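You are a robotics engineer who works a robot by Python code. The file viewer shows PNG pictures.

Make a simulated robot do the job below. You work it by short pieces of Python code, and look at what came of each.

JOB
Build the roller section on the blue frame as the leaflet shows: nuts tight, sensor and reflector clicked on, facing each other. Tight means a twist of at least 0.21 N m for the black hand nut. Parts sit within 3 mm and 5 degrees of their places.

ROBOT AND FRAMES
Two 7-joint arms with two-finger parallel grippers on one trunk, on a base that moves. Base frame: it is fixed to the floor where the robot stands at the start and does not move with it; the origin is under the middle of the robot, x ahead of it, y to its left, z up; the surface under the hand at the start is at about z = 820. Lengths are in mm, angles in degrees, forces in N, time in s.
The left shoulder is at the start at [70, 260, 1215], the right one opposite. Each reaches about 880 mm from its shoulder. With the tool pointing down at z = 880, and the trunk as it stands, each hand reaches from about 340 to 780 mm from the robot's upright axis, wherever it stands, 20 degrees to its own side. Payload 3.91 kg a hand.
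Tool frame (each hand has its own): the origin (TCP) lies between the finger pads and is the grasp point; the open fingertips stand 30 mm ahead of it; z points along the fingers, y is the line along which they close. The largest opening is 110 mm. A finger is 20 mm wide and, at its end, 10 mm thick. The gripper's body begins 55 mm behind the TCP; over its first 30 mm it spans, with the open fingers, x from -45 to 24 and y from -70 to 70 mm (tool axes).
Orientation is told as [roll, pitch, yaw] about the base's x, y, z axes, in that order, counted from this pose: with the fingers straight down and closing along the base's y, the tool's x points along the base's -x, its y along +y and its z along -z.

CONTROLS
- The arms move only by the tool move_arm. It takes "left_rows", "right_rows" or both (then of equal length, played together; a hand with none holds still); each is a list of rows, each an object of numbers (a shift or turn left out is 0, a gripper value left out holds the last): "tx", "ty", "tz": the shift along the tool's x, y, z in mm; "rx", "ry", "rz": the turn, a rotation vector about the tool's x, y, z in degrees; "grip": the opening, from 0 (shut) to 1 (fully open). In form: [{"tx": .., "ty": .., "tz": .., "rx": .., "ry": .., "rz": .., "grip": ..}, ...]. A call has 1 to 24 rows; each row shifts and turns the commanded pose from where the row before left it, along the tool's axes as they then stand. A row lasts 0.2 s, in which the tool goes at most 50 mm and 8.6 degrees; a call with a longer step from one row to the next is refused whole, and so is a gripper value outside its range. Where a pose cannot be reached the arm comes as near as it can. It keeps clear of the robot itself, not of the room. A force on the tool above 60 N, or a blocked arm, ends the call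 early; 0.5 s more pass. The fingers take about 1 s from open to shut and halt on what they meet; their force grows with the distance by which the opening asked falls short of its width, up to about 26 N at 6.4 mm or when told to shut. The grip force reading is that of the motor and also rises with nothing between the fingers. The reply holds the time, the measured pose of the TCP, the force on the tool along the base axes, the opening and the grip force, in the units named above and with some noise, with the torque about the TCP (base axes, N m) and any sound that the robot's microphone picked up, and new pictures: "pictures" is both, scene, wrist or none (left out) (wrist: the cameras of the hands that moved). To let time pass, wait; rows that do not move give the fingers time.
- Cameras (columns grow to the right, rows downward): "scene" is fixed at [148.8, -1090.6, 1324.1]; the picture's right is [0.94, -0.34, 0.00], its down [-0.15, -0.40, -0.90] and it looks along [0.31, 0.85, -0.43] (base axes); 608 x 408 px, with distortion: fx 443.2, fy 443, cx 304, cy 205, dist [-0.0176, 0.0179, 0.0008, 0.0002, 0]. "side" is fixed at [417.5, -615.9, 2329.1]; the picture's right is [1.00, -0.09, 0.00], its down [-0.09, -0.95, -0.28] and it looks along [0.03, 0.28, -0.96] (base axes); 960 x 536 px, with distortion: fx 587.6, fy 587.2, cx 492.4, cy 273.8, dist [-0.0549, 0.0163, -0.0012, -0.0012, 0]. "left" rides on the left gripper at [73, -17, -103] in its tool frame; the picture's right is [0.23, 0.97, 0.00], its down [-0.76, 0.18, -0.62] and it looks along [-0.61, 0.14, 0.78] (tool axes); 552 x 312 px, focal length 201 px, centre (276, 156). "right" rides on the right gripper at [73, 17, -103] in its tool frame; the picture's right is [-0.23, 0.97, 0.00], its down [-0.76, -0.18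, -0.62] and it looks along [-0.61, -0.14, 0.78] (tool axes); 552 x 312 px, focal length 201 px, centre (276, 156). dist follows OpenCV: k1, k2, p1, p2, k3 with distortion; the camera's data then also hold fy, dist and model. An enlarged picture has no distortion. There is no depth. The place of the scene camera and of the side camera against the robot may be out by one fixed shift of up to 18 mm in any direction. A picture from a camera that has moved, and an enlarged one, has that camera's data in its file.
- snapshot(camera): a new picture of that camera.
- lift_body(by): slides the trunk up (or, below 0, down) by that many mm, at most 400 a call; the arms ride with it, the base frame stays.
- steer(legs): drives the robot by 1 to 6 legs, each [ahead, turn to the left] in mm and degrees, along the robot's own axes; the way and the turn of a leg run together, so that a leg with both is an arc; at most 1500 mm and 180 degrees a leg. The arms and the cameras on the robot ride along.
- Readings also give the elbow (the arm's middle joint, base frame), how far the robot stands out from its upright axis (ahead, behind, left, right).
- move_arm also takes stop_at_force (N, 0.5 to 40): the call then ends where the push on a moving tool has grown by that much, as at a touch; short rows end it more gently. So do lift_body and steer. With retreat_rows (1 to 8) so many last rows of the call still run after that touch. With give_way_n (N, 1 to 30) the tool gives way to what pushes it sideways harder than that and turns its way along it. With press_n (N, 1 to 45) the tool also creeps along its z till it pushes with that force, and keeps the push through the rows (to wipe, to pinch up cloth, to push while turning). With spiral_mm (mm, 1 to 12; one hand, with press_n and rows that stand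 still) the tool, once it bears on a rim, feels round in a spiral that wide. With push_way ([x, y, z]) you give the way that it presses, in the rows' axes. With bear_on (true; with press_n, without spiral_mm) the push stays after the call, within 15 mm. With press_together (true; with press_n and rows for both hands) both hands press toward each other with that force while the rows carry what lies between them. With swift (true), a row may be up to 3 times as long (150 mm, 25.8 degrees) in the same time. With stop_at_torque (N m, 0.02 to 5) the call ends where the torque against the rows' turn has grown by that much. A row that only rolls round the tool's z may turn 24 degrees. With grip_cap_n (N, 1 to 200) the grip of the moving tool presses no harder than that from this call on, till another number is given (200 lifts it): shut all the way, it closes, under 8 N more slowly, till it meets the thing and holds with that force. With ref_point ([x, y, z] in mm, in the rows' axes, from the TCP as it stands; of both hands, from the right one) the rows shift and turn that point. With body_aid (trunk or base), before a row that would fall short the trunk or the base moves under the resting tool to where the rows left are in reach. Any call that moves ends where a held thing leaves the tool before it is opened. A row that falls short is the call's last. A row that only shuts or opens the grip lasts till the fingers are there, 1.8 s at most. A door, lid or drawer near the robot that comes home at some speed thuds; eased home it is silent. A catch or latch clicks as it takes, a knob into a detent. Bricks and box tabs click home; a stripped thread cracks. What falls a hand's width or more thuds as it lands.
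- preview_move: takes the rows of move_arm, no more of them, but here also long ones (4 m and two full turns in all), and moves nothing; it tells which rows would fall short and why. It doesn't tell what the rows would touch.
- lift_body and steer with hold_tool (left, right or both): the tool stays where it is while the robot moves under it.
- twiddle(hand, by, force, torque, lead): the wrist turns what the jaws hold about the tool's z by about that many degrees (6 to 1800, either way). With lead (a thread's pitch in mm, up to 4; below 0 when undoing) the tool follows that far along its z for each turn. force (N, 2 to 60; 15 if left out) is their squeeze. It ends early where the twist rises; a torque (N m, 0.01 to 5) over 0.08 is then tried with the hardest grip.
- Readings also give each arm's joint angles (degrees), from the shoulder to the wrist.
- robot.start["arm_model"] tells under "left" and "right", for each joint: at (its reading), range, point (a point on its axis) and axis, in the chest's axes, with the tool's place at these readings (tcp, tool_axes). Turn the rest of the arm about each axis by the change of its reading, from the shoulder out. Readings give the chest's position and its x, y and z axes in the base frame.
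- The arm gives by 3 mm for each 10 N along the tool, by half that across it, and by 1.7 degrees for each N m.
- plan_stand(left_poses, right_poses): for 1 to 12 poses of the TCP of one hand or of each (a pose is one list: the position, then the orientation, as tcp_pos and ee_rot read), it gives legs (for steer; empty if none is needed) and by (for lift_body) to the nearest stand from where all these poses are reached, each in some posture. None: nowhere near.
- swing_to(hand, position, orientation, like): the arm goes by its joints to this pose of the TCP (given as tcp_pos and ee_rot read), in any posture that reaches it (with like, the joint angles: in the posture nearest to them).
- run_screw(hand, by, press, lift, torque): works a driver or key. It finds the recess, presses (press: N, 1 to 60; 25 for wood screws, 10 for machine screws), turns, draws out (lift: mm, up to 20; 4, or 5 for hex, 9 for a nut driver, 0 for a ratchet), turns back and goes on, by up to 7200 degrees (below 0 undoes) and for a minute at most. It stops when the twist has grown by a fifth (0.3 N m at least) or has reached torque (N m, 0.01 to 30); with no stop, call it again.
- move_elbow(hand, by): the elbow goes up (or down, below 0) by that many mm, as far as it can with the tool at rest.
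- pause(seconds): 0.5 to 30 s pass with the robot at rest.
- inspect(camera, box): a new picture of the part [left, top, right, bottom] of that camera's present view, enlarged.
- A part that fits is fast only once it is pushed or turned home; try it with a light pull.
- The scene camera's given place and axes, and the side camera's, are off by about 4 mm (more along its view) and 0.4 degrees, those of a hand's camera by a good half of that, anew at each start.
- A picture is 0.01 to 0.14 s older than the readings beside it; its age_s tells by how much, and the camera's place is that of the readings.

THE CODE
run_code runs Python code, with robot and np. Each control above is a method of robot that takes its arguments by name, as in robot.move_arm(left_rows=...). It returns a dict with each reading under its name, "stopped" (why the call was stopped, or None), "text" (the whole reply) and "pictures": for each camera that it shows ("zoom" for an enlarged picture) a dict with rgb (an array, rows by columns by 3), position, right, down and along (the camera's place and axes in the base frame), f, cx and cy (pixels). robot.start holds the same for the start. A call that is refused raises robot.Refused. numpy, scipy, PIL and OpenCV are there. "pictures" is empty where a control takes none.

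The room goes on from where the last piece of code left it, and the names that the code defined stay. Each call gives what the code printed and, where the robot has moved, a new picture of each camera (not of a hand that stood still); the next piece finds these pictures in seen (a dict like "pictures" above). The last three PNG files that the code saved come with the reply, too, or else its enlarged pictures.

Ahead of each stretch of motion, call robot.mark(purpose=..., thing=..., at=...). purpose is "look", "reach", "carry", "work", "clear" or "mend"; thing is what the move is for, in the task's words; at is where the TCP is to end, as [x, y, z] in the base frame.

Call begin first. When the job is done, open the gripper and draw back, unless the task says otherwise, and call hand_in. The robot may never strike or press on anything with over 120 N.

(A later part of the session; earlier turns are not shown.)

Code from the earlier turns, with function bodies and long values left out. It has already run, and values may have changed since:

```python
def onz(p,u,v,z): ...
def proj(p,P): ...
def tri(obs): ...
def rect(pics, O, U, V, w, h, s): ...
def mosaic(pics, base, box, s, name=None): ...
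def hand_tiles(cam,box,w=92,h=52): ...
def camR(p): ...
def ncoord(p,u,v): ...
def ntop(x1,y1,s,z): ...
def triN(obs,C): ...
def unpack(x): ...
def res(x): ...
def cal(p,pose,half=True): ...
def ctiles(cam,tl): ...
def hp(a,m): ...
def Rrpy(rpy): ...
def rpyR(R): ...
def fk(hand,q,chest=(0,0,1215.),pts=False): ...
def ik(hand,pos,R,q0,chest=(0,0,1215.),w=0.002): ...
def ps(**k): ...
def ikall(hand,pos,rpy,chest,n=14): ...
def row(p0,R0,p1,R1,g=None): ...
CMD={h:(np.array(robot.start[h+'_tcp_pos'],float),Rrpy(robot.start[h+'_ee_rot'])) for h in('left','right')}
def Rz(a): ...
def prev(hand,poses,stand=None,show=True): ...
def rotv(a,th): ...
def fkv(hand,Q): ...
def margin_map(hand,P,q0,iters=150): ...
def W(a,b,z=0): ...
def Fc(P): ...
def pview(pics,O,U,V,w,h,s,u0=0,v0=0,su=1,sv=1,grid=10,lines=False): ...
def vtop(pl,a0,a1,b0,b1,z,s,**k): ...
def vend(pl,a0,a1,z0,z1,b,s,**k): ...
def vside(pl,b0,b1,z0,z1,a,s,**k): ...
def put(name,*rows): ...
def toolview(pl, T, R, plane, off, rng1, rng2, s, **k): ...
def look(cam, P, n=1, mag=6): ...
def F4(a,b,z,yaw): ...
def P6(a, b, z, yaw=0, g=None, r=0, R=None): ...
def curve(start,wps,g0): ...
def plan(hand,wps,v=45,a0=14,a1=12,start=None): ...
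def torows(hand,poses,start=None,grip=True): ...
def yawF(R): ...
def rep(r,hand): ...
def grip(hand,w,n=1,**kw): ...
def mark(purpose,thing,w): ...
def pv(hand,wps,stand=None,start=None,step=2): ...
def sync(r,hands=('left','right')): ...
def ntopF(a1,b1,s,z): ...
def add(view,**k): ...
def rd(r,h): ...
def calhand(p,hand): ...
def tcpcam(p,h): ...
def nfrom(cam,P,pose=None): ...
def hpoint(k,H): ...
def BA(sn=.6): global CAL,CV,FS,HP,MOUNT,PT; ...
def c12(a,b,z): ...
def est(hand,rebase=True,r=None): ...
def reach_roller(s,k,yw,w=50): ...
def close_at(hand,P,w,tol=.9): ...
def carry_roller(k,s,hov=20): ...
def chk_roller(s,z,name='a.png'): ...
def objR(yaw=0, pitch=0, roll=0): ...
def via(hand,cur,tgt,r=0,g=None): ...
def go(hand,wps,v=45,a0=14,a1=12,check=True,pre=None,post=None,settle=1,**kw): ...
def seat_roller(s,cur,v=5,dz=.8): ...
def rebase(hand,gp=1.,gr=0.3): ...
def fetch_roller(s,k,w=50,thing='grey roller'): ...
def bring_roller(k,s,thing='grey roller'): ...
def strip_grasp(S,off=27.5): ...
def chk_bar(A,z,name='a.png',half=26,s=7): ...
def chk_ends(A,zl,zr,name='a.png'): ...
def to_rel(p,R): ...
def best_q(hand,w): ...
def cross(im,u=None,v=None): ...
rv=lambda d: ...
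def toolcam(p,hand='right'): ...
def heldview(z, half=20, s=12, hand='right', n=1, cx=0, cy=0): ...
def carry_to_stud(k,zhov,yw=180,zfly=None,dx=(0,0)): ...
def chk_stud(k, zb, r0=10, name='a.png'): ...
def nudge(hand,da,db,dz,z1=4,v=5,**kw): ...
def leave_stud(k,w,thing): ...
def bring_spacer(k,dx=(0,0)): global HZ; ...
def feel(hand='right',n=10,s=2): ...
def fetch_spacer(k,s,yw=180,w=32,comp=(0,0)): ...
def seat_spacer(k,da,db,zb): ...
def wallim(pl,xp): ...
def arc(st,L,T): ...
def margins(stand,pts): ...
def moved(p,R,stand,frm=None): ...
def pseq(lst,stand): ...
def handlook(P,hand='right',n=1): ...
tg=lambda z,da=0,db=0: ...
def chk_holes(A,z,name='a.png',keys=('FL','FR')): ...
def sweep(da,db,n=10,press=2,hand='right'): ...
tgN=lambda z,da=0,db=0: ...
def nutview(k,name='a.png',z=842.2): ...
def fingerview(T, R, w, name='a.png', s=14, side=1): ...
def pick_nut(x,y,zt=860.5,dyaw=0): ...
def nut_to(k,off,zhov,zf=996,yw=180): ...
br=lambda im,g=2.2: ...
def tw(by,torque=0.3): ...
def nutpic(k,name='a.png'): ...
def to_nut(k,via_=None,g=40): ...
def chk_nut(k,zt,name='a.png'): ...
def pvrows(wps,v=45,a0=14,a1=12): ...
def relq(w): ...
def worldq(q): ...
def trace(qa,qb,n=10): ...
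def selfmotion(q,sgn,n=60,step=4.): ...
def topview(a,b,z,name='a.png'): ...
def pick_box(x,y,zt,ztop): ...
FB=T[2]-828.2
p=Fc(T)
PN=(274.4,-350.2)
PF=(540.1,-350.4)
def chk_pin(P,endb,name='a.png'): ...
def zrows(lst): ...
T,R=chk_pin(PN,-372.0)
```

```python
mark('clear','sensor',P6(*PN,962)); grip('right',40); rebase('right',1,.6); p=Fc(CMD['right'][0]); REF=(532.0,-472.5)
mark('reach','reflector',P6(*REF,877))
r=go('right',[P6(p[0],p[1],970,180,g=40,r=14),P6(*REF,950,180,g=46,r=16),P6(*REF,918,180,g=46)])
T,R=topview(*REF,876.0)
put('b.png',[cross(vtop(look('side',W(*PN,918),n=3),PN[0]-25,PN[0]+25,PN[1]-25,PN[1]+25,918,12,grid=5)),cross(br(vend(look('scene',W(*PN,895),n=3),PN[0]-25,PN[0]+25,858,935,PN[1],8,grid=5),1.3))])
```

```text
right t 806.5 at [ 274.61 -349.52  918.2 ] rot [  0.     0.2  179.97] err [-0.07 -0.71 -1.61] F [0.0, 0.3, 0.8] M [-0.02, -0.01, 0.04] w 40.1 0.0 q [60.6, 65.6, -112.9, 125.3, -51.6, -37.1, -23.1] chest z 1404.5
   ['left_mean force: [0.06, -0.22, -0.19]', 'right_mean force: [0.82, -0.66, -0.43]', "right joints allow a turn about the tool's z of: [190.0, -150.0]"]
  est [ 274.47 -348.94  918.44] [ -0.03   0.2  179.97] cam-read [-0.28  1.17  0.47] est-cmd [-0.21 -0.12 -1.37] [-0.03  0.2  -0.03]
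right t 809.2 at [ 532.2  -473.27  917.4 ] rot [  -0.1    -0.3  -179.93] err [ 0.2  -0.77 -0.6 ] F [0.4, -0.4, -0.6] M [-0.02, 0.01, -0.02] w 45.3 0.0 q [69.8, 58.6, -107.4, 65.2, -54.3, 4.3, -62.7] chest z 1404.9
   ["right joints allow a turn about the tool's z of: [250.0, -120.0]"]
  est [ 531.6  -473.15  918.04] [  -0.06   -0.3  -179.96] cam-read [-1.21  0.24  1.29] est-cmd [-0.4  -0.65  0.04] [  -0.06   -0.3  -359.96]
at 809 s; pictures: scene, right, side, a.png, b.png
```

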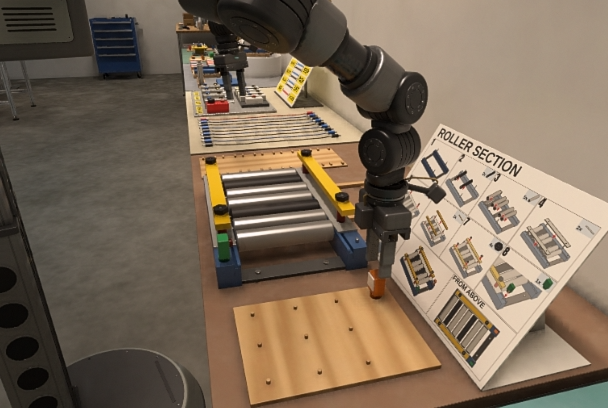

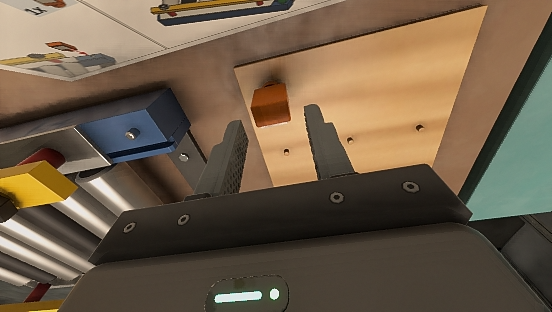

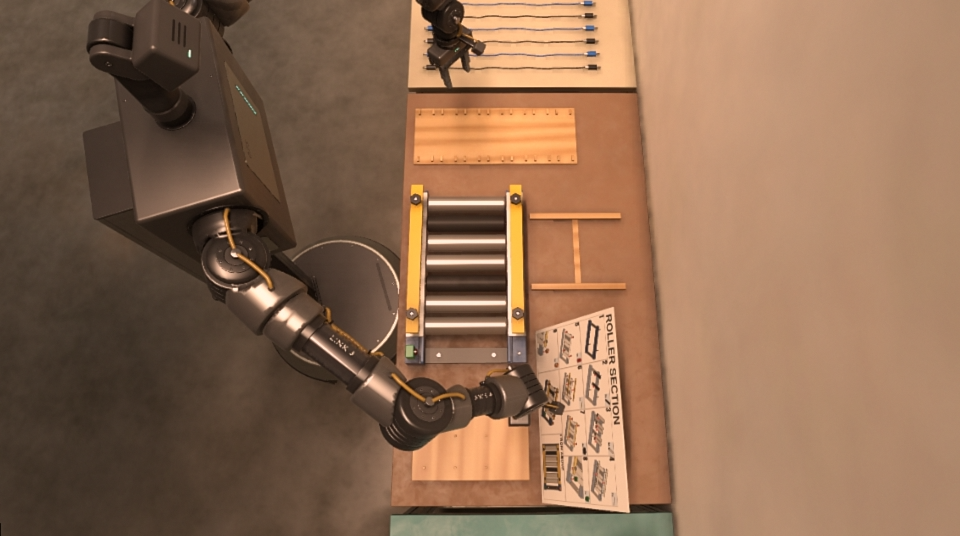

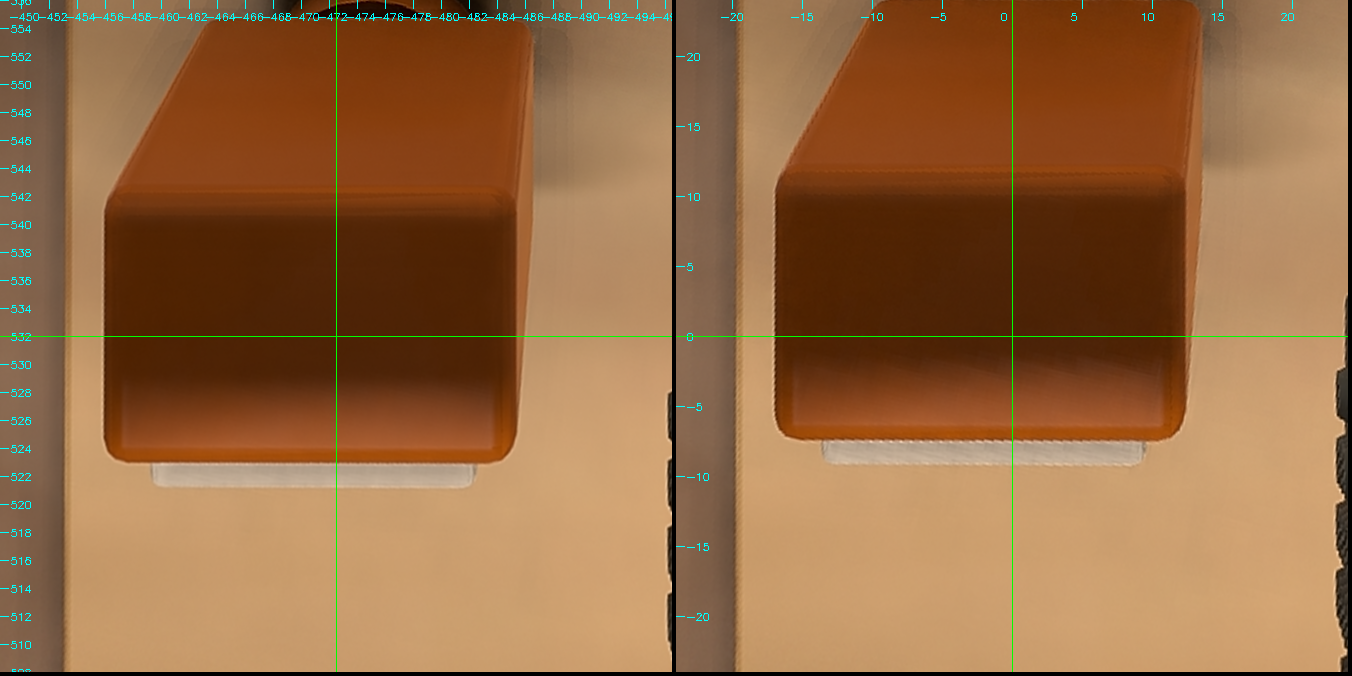

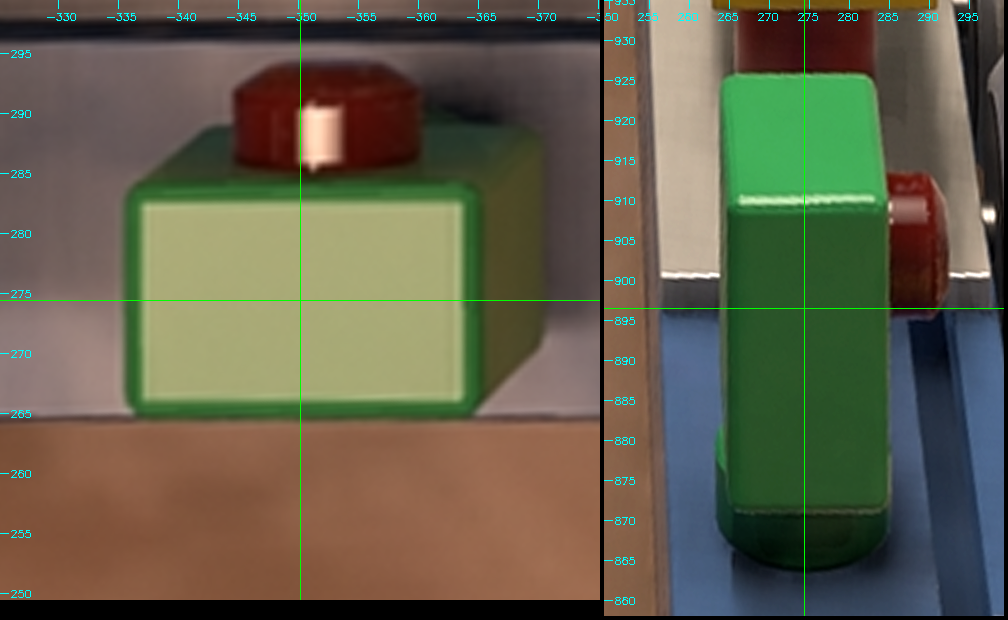

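```python
T,R=pick_box(0.7,-1.5,877,876.0)
```

```text
est [ 531.6  -473.15  918.04] [  -0.06   -0.3  -179.96] cam-read [-1.21  0.24  1.29] est-cmd [-0.4  -0.65  0.04] [  -0.06   -0.3  -359.96]
right t 811.6 at [ 533.46 -472.76  877.4 ] rot [  -0.1    -0.3  -179.93] err [ 1.17 -1.11  0.4 ] F [0.4, 0.0, -0.1] M [0.04, 0.03, -0.04] w 29.1 25.8 q [64.7, 54.0, -107.8, 57.2, -49.7, 6.9, -64.3] chest z 1404.9
   ['left_mean force: [0.01, -0.06, 0.15]', 'right_mean force: [0.09, 0.0, 0.29]', "right joints allow a turn about the tool's z of: [360.0, -130.0]"]
  est [ 533.59 -472.42  878.33] [  -0.12   -0.28 -179.97] cam-read [0.26 0.68 1.86] est-cmd [ 1.3  -0.77  1.33] [  -0.12   -0.28 -359.97]
at 812 s; pictures: scene, right, side, a.png
```

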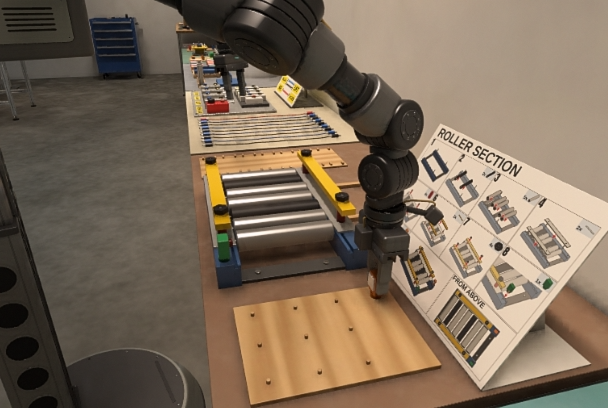

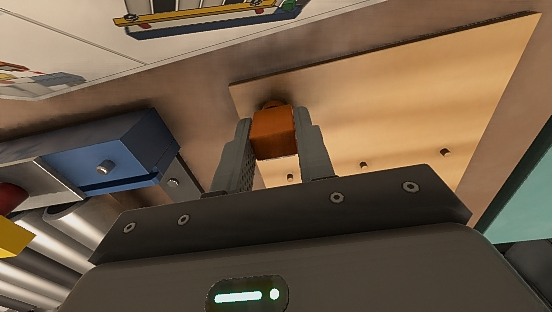

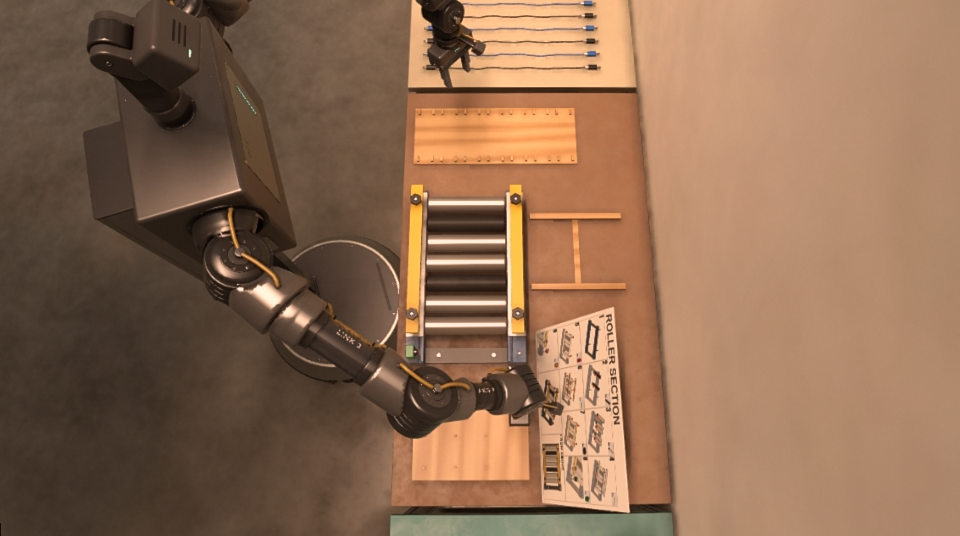

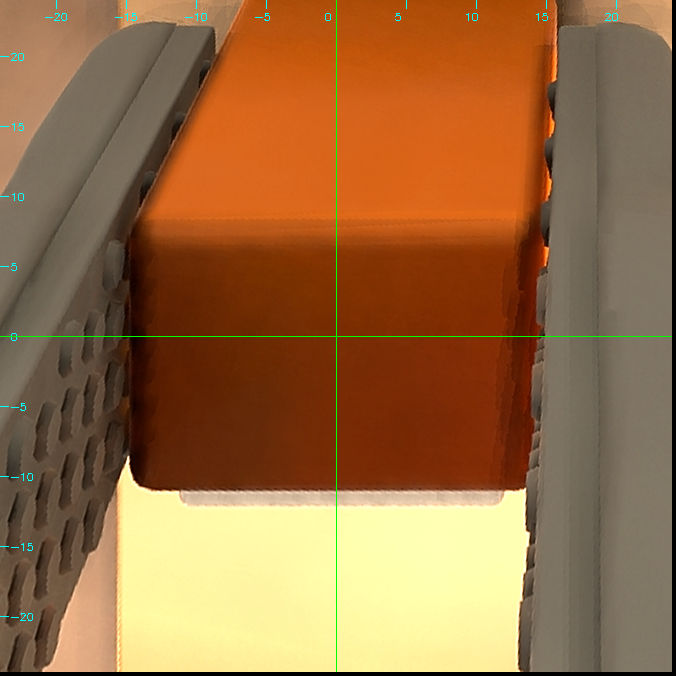

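```python
CMD['right']=(T,CMD['right'][1]); FB=877.9-828.2; p=Fc(T)
mark('carry','reflector',P6(PF[0]+1.1,PF[1],870+FB))
r=go('right',[P6(p[0],p[1],958,180,r=28),P6(PF[0]+1.1,PF[1],958,180,r=16),P6(PF[0]+1.1,PF[1],882.8+FB,180)],v=35)
T,R=chk_pin(PF,-372.3)
```

```text
right t 813.9 at [ 540.19 -349.31  931.9 ] rot [   0.     -0.3  -179.93] err [-1.01  1.09 -0.6 ] F [-0.8, 0.1, -1.0] M [0.02, 0.01, -0.01] w 29.1 26.3 q [73.2, 49.6, -105.7, 73.5, -59.9, -2.4, -47.6] chest z 1403.6
   ["right joints allow a turn about the tool's z of: [230.0, -140.0]"]
  est [ 540.33 -348.53  931.61] [  -0.1    -0.25 -179.96] cam-read [ 0.27  1.56 -0.58] est-cmd [-0.87  1.87 -0.89] [  -0.1    -0.25 -359.96]
at 814 s; pictures: scene, right, side, a.png
```

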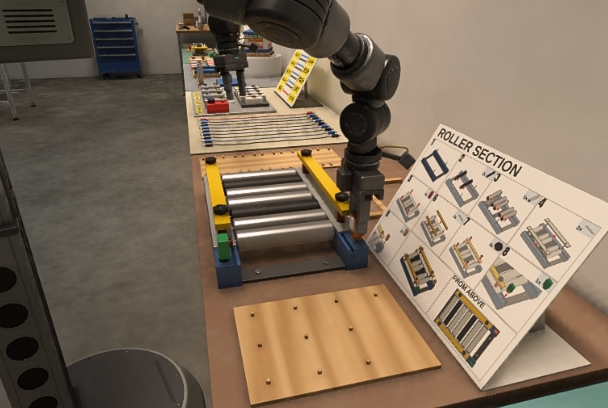

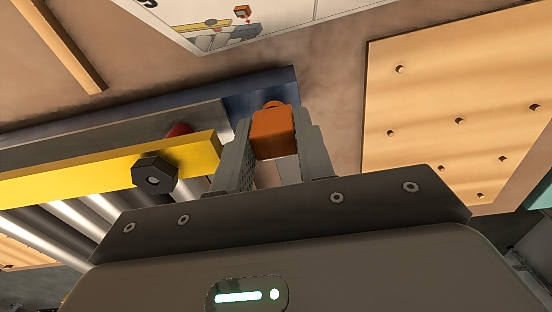

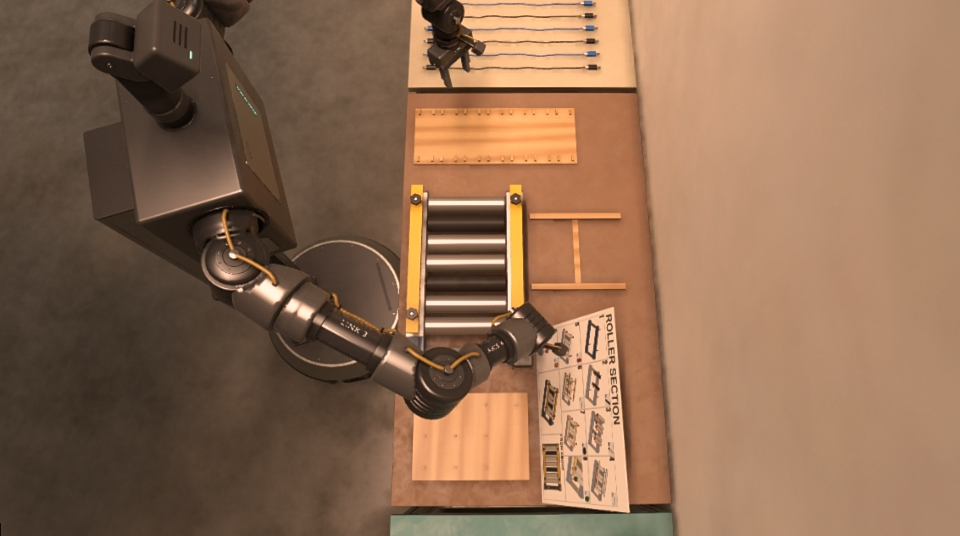

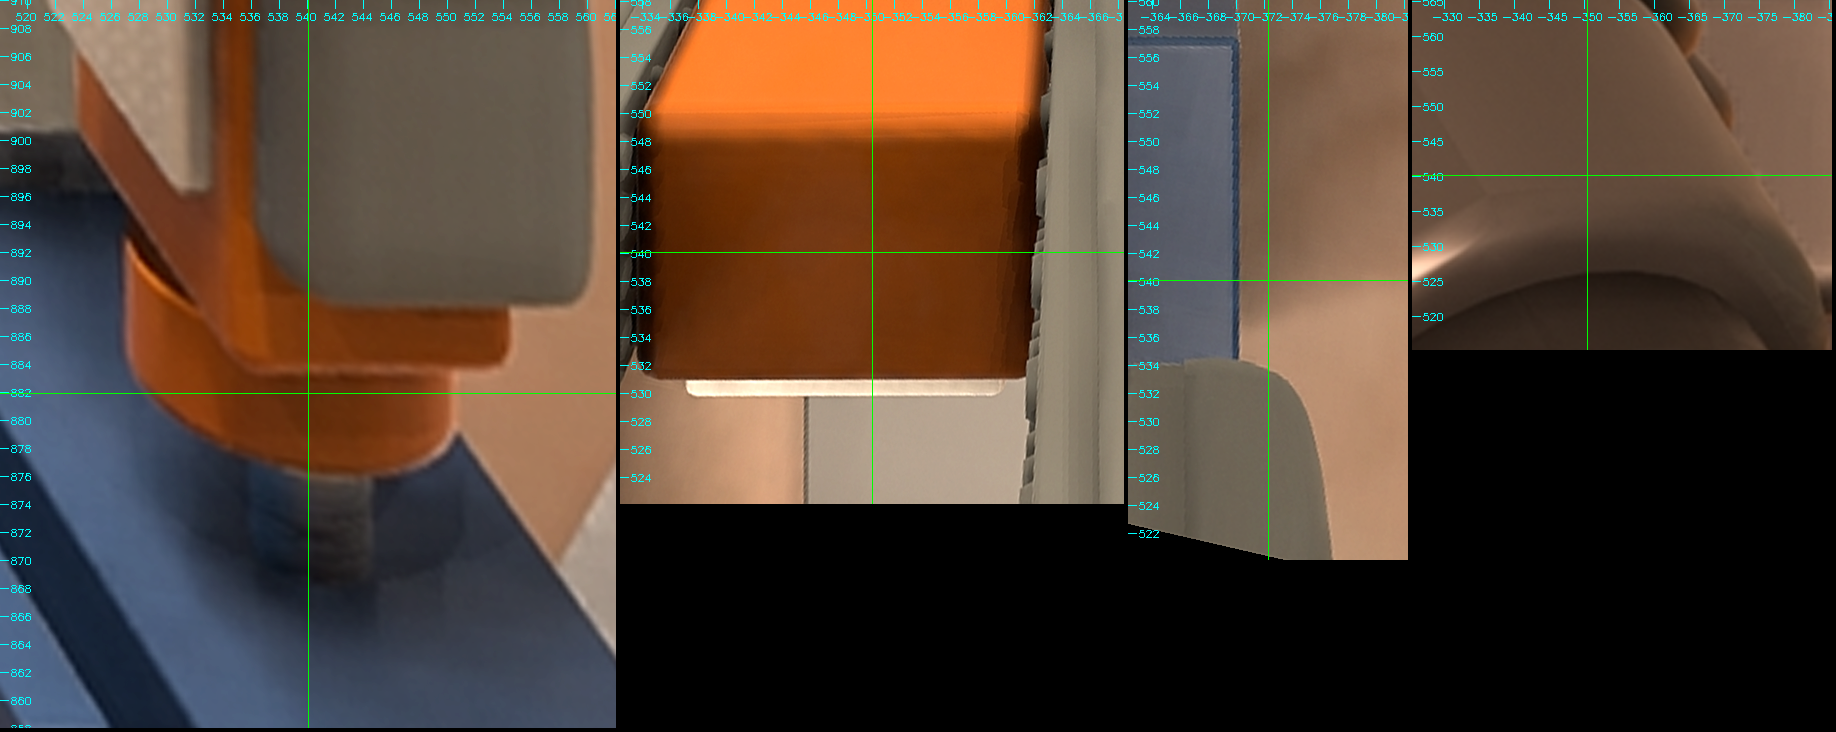

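```python
CMD['right']=(T,CMD['right'][1])
r=nudge('right',1.3,-0.2,-14,z1=2,v=2.5,stop_at_force=7)
T,R=chk_pin(PF,-372.3)
```

```text
right t 815.7 at [ 541.22 -349.53  919.6 ] rot [  0.1   -0.3  179.97] err [-0.41 -0.79  1.99] F [-2.3, -1.6, 3.4] M [-0.1, 0.05, 0.01] w 29.1 26.4 q [71.9, 48.5, -105.9, 71.3, -58.6, -2.1, -48.5] chest z 1403.6
   ["right joints allow a turn about the tool's z of: [240.0, -140.0]", 'heard: snap']
  est [ 541.47 -349.6   919.54] [  0.1   -0.27 179.98] cam-read [ 0.51 -0.14 -0.12] est-cmd [-0.16 -0.86  1.93] [ 0.1  -0.27 -0.02]
at 816 s; pictures: scene, right, side, a.png
```

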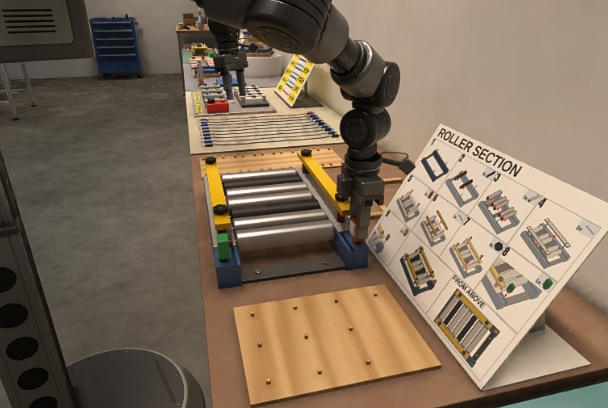

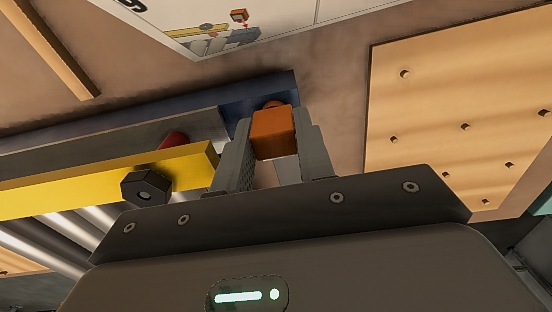

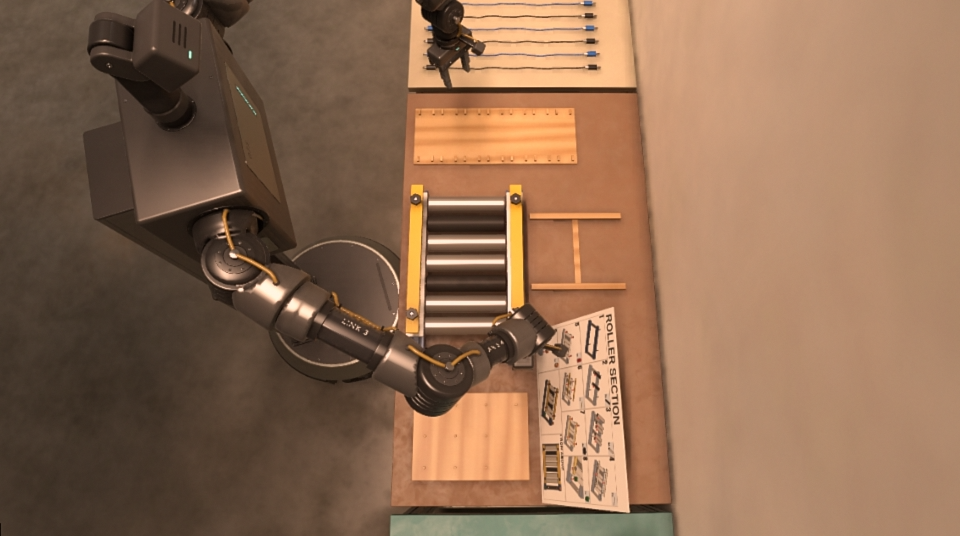

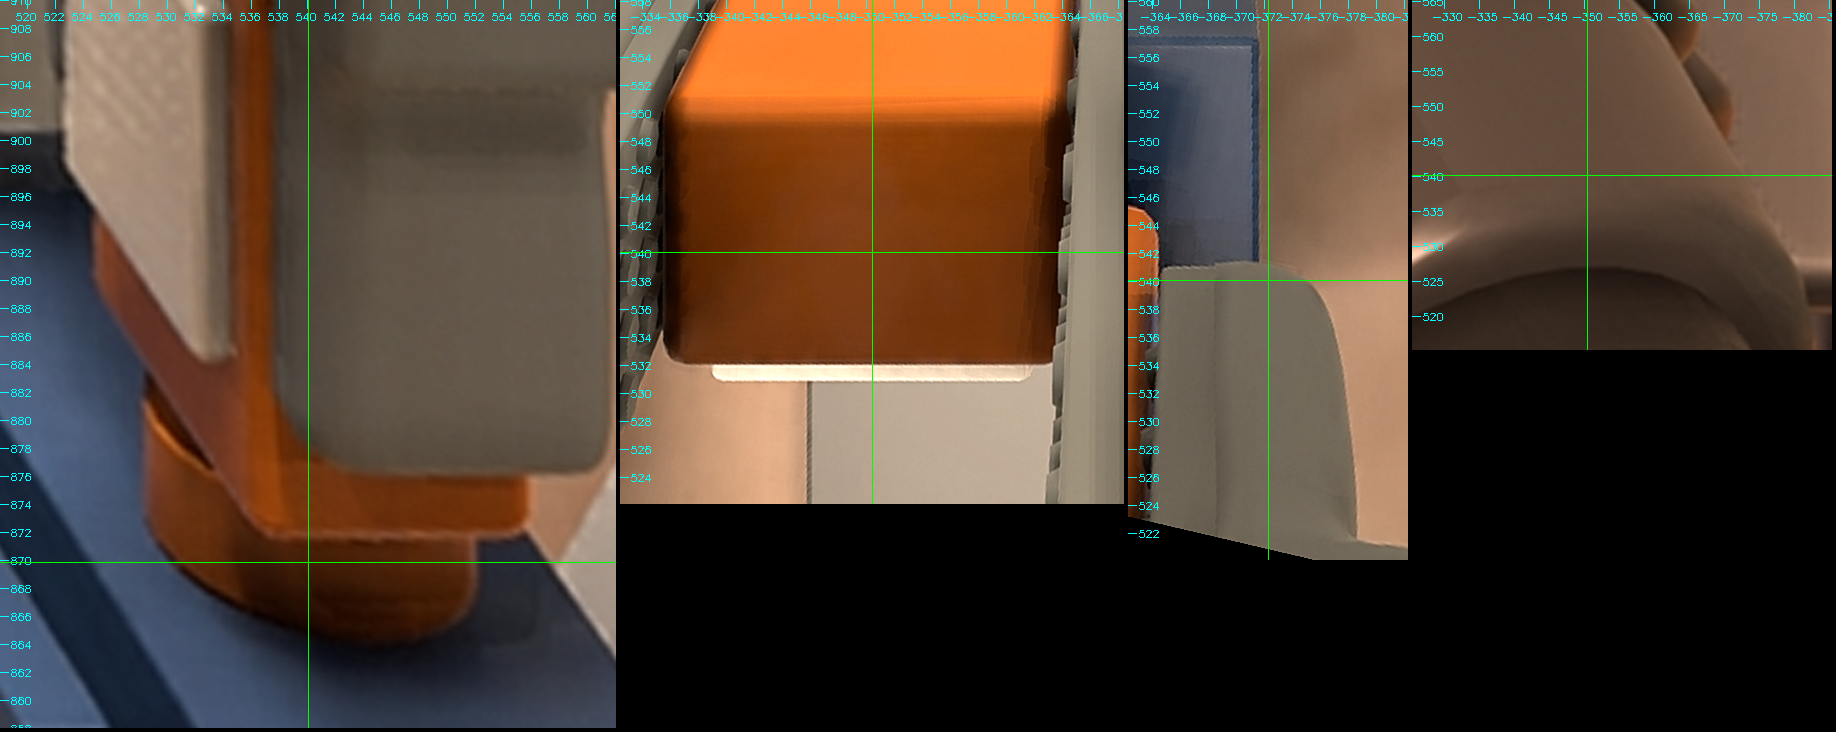

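```python
mark('work','reflector',P6(PF[0]+1.1,PF[1],919.6))
r=zrows([.8,.7,0,0,0])
r=zrows([-1.5,-1.5,-1,-.5,0,0,0,0])
```

```text
right t 816.7 at [ 541.12 -349.63  919.6 ] rot [   0.1    -0.3  -179.93] err [-0.5  -0.9   1.99] F [-1.1, -1.2, 7.4] M [-0.06, 0.07, 0.01] w 29.1 26.0 q [71.9, 48.5, -105.9, 71.0, -58.5, -2.0, -48.7] chest z 1402.6
   ['left_mean force: [0.15, -0.05, 0.09]', 'right_mean force: [-1.2, -2.1, 7.27]', "right joints allow a turn about the tool's z of: [240.0, -140.0]"]
right t 818.7 at [ 540.62 -349.58  921.  ] rot [   0.     -0.2  -179.93] err [-1.01 -0.84  4.89] F [0.0, -0.6, 0.3] M [0.02, -0.01, 0.01] w 29.1 26.3 q [72.1, 48.9, -105.7, 71.9, -58.8, -2.2, -48.4] chest z 1403.4
   ['left_mean force: [0.11, -0.21, 0.22]', 'right_mean force: [0.15, -0.18, -0.85]', "right joints allow a turn about the tool's z of: [240.0, -140.0]", 'heard: pop']
at 819 s; pictures: scene, side
```

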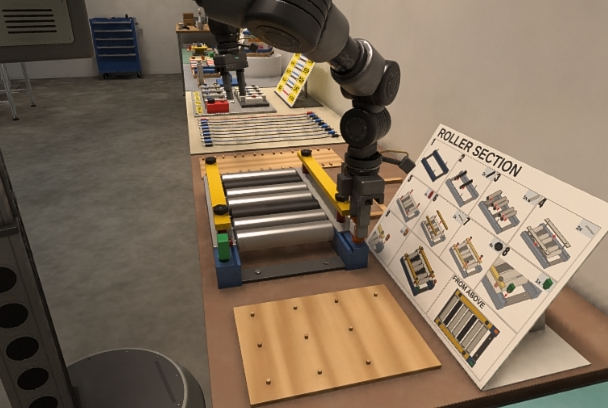

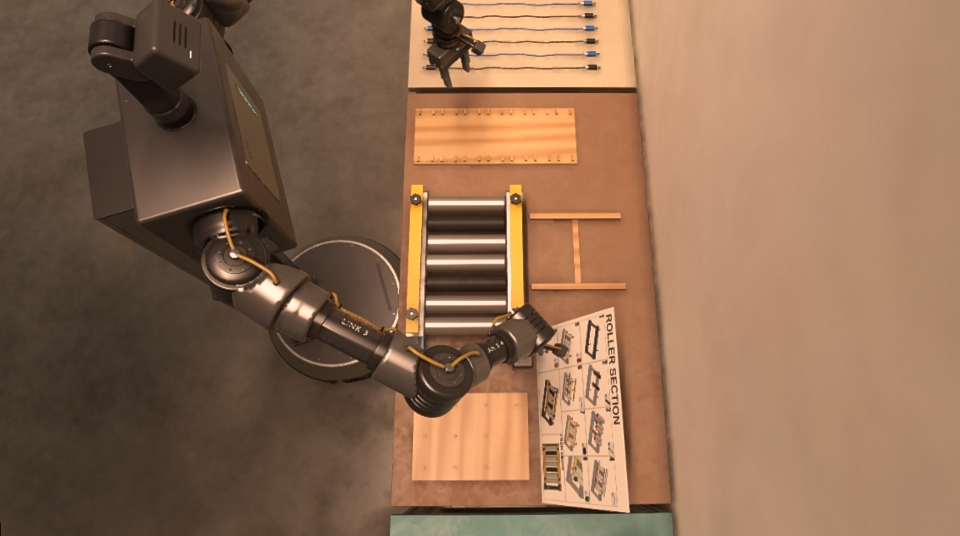

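```python
mark('mend','reflector',P6(PF[0]+1.1,PF[1],919.6))
r=robot.move_arm(right_rows=[dict(tz=-x) for x in(2,3.5,3,1.5)]+[dict(tz=x) for x in(0,2,2.5,2.5,2.5,2,1.5,1.2,1,0,0,0)],stop_at_force=16); rep(r,'right'); CMD['right']=rd(r,'right')
T,R=chk_pin(PF,-372.3)
```

```text
right t 822.1 at [ 541.38 -350.22  919.9 ] rot [   0.     -0.2  -179.93] err [-0.25 -1.48 -0.71] F [1.2, -1.7, 8.0] M [-0.03, 0.04, 0.01] w 29.1 26.0 q [71.7, 48.6, -105.6, 71.2, -58.6, -2.2, -48.7] chest z 1403.4
   ['left_mean force: [-0.12, 0.03, 0.06]', 'right_mean force: [1.51, -1.48, 7.88]', "right joints allow a turn about the tool's z of: [240.0, -140.0]", 'heard: snap']
  est [ 540.98 -349.82  920.02] [   0.03   -0.2  -179.98] cam-read [-0.79  0.78  0.25] est-cmd [-0.39  0.39  0.12] [ 0.03 -0.   -0.05]
at 822 s; pictures: scene, side, a.png
```

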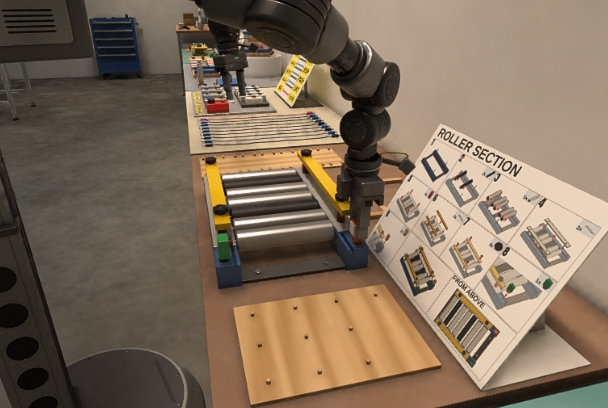

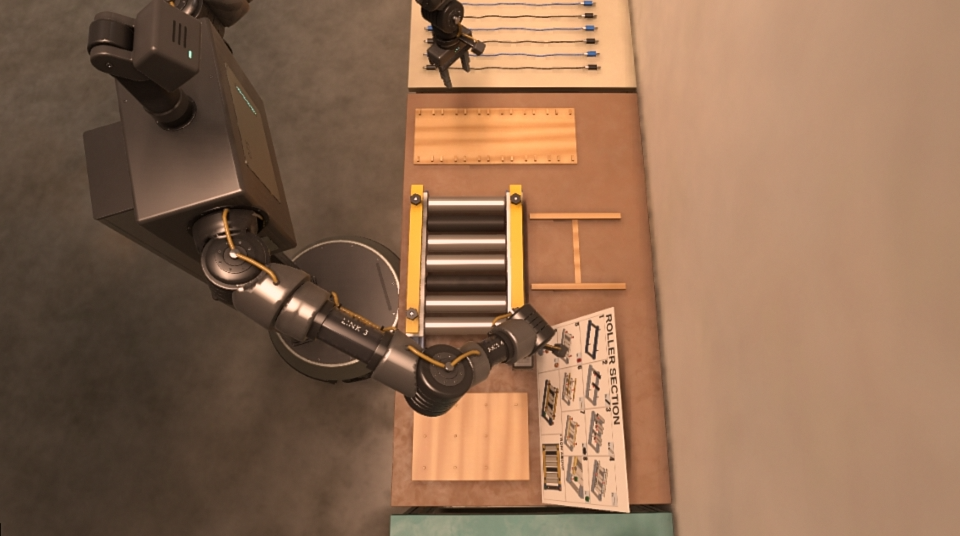

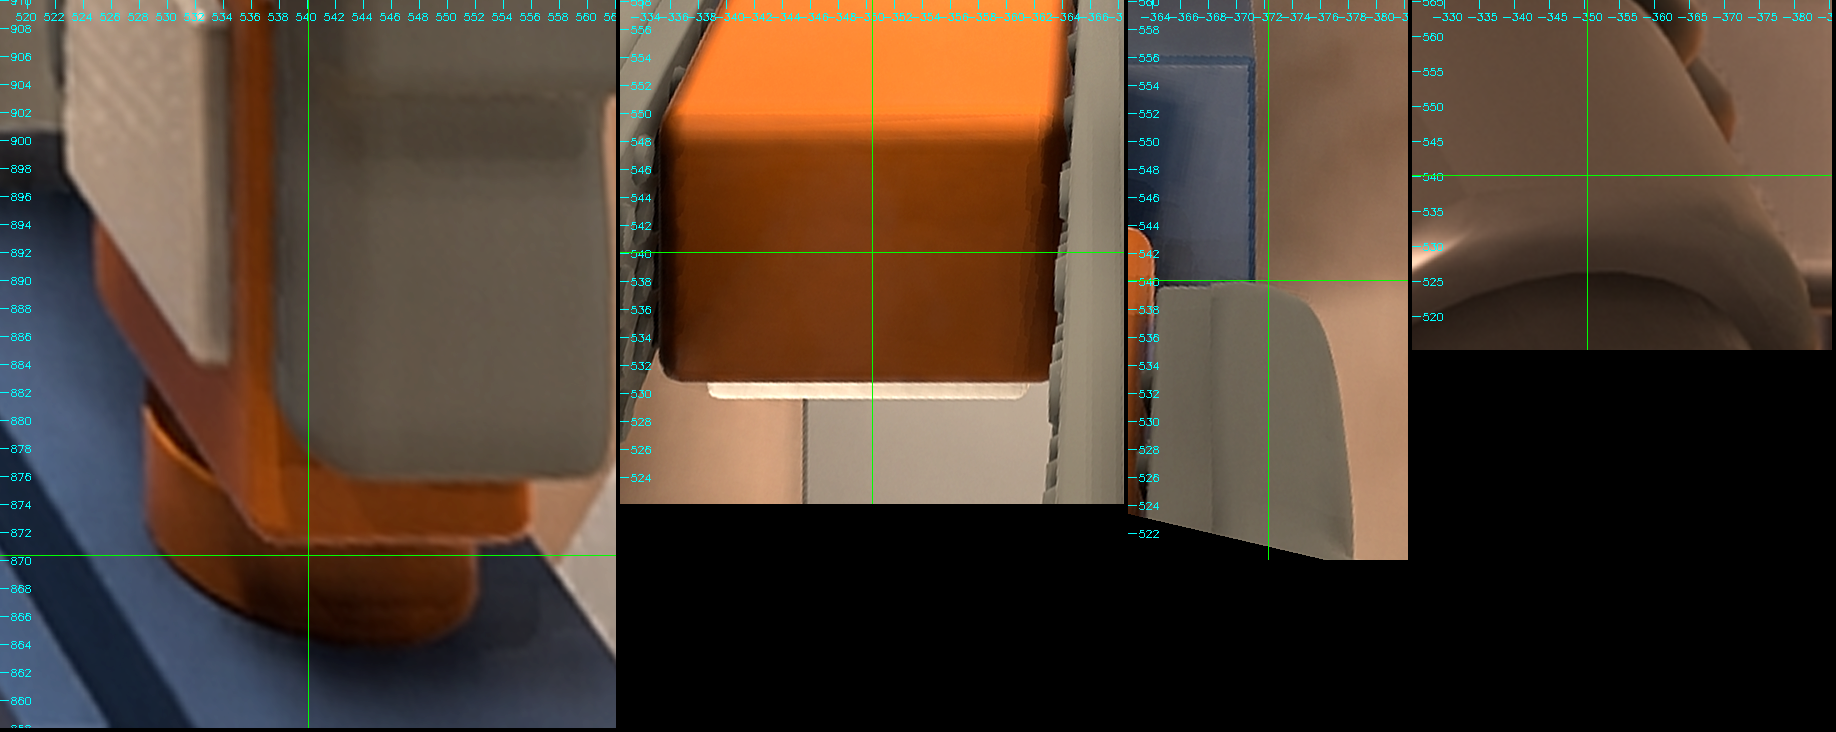

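```python
mark('work','reflector',P6(PF[0]+1.1,PF[1],919.8))
r=zrows([-1,-.9,-.6,0,0,0])
for i in range(4):
    if r['right_mean force'][2]<-1.9 or 'pop' in r['text']: break
    r=zrows([-.35,0,0,0])
```

```text
right t 823.4 at [ 541.38 -350.22  919.9 ] rot [   0.     -0.2  -179.93] err [0. 0. 0.] F [1.5, -0.7, 3.0] M [-0.06, -0.01, 0.01] w 29.1 25.8 q [71.7, 48.7, -105.5, 71.4, -58.7, -2.3, -48.6] chest z 1403.3
   ['left_mean force: [0.05, -0.18, -0.54]', 'right_mean force: [1.51, -1.23, 3.12]', "right joints allow a turn about the tool's z of: [240.0, -140.0]"]
right t 824.3 at [ 541.38 -350.22  919.9 ] rot [   0.     -0.2  -179.93] err [-0.01 -0.   -2.5 ] F [1.6, -1.5, 3.3] M [-0.06, 0.03, 0.04] w 29.1 25.9 q [71.7, 48.7, -105.5, 71.4, -58.7, -2.3, -48.6] chest z 1403.4
   ['left_mean force: [-0.16, -0.12, 0.02]', 'right_mean force: [1.93, -1.64, 3.69]', "right joints allow a turn about the tool's z of: [240.0, -140.0]"]
right t 825.2 at [ 541.37 -350.12  919.9 ] rot [   0.1    -0.2  -179.93] err [-0.02  0.1  -2.85] F [1.4, -1.8, 2.5] M [-0.05, 0.04, 0.01] w 29.1 25.9 q [71.7, 48.7, -105.5, 71.4, -58.7, -2.4, -48.6] chest z 1403.4
   ['left_mean force: [0.01, -0.17, 0.24]', 'right_mean force: [1.22, -2.39, 3.01]', "right joints allow a turn about the tool's z of: [240.0, -140.0]"]
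right t 826.1 at [ 541.37 -350.12  919.9 ] rot [   0.1    -0.3  -179.93] err [-0.02  0.1  -3.2 ] F [-1.0, -2.0, 3.4] M [-0.05, 0.02, 0.01] w 29.1 25.3 q [71.7, 48.6, -105.5, 71.2, -58.8, -2.2, -48.7] chest z 1403.4
   ['left_mean force: [-0.15, -0.1, -0.13]', 'right_mean force: [-0.53, -2.11, 3.42]', "right joints allow a turn about the tool's z of: [240.0, -140.0]"]
right t 827.0 at [ 541.38 -350.22  919.9 ] rot [   0.     -0.2  -179.93] err [-0.01 -0.   -3.55] F [1.0, -2.0, 2.6] M [-0.05, -0.02, 0.03] w 29.1 25.8 q [71.7, 48.7, -105.5, 71.4, -58.7, -2.4, -48.7] chest z 1403.4
   ['left_mean force: [-0.09, -0.44, 0.21]', 'right_mean force: [0.98, -1.28, 2.99]', "right joints allow a turn about the tool's z of: [240.0, -140.0]"]
at 827 s; pictures: scene, side
```

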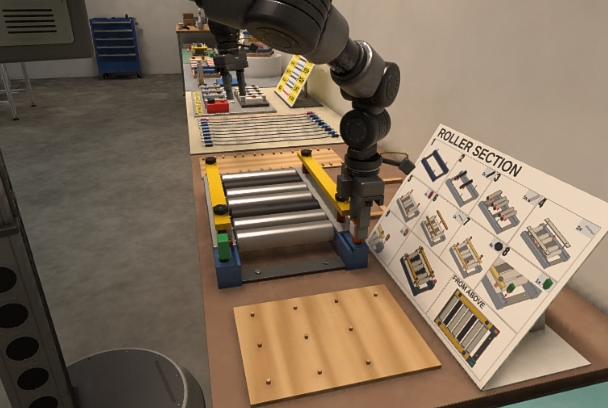

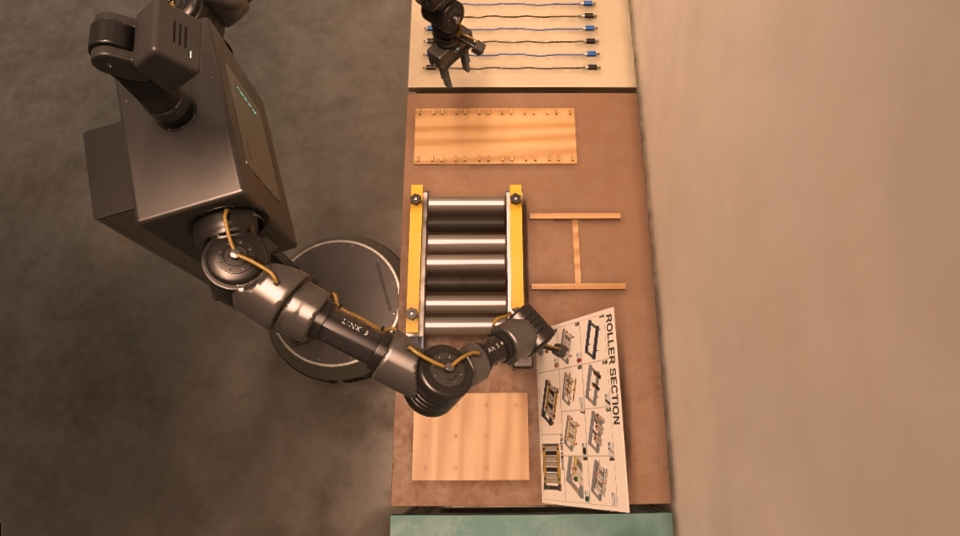

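```python
r=zrows([-1.0,0,0,0,0])
```

```text
right t 828.1 at [ 541.38 -350.22  919.9 ] rot [   0.     -0.3  -179.93] err [-0.01 -0.   -3.9 ] F [-0.4, 0.5, 0.2] M [-0.03, 0.04, -0.03] w 29.1 26.4 q [71.7, 48.7, -105.5, 71.3, -58.7, -2.2, -48.7] chest z 1403.4
   ['left_mean force: [0.04, 0.23, -0.03]', 'right_mean force: [0.08, 0.06, 0.71]', "right joints allow a turn about the tool's z of: [240.0, -140.0]"]
at 828 s; pictures: scene, side
```

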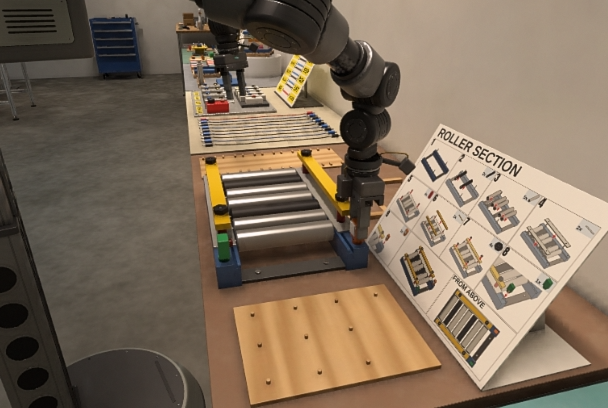

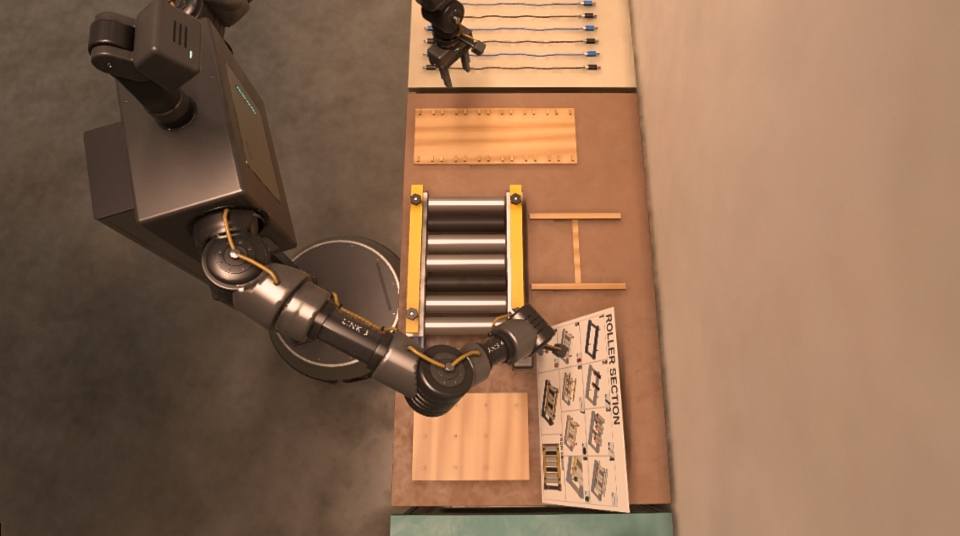

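```python
r=zrows([-1.1,0,0,0,0])
```

```text
right t 829.2 at [ 541.38 -350.22  919.9 ] rot [   0.     -0.3  -179.93] err [-0.02 -0.   -4.9 ] F [-1.2, 1.5, -1.7] M [-0.03, -0.01, 0.02] w 29.1 26.3 q [71.7, 48.7, -105.5, 71.4, -58.7, -2.2, -48.7] chest z 1403.3
   ['left_mean force: [0.11, 0.32, 0.22]', 'right_mean force: [-0.42, 0.67, -1.95]', "right joints allow a turn about the tool's z of: [240.0, -140.0]"]
at 829 s; pictures: scene, side
```

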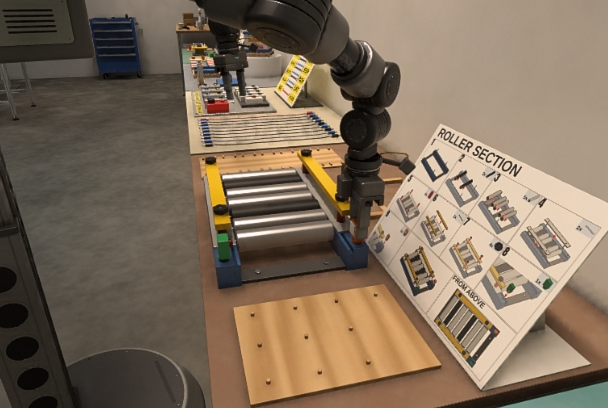

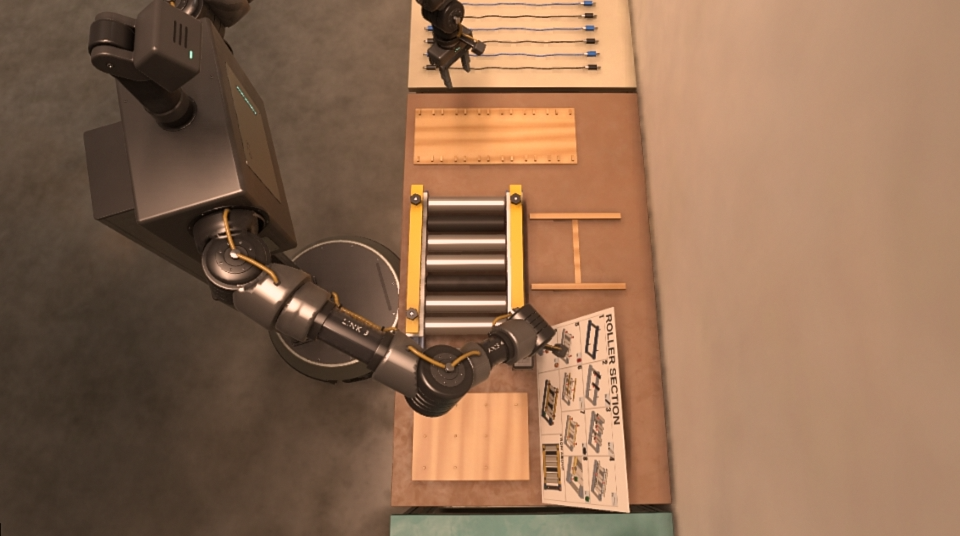

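```python
r=zrows([-1.05,0,0,0,0])
```

```text
right t 830.3 at [ 541.48 -350.21  919.9 ] rot [   0.     -0.3  -179.93] err [ 0.08  0.01 -6.  ] F [-1.9, 0.5, -5.1] M [-0.05, 0.01, -0.02] w 29.1 25.9 q [71.7, 48.8, -105.5, 71.5, -58.8, -2.3, -48.7] chest z 1402.9
   ['left_mean force: [0.02, 0.09, 0.33]', 'right_mean force: [-1.65, 0.85, -4.69]', "right joints allow a turn about the tool's z of: [240.0, -140.0]"]
at 830 s; pictures: scene, side
```

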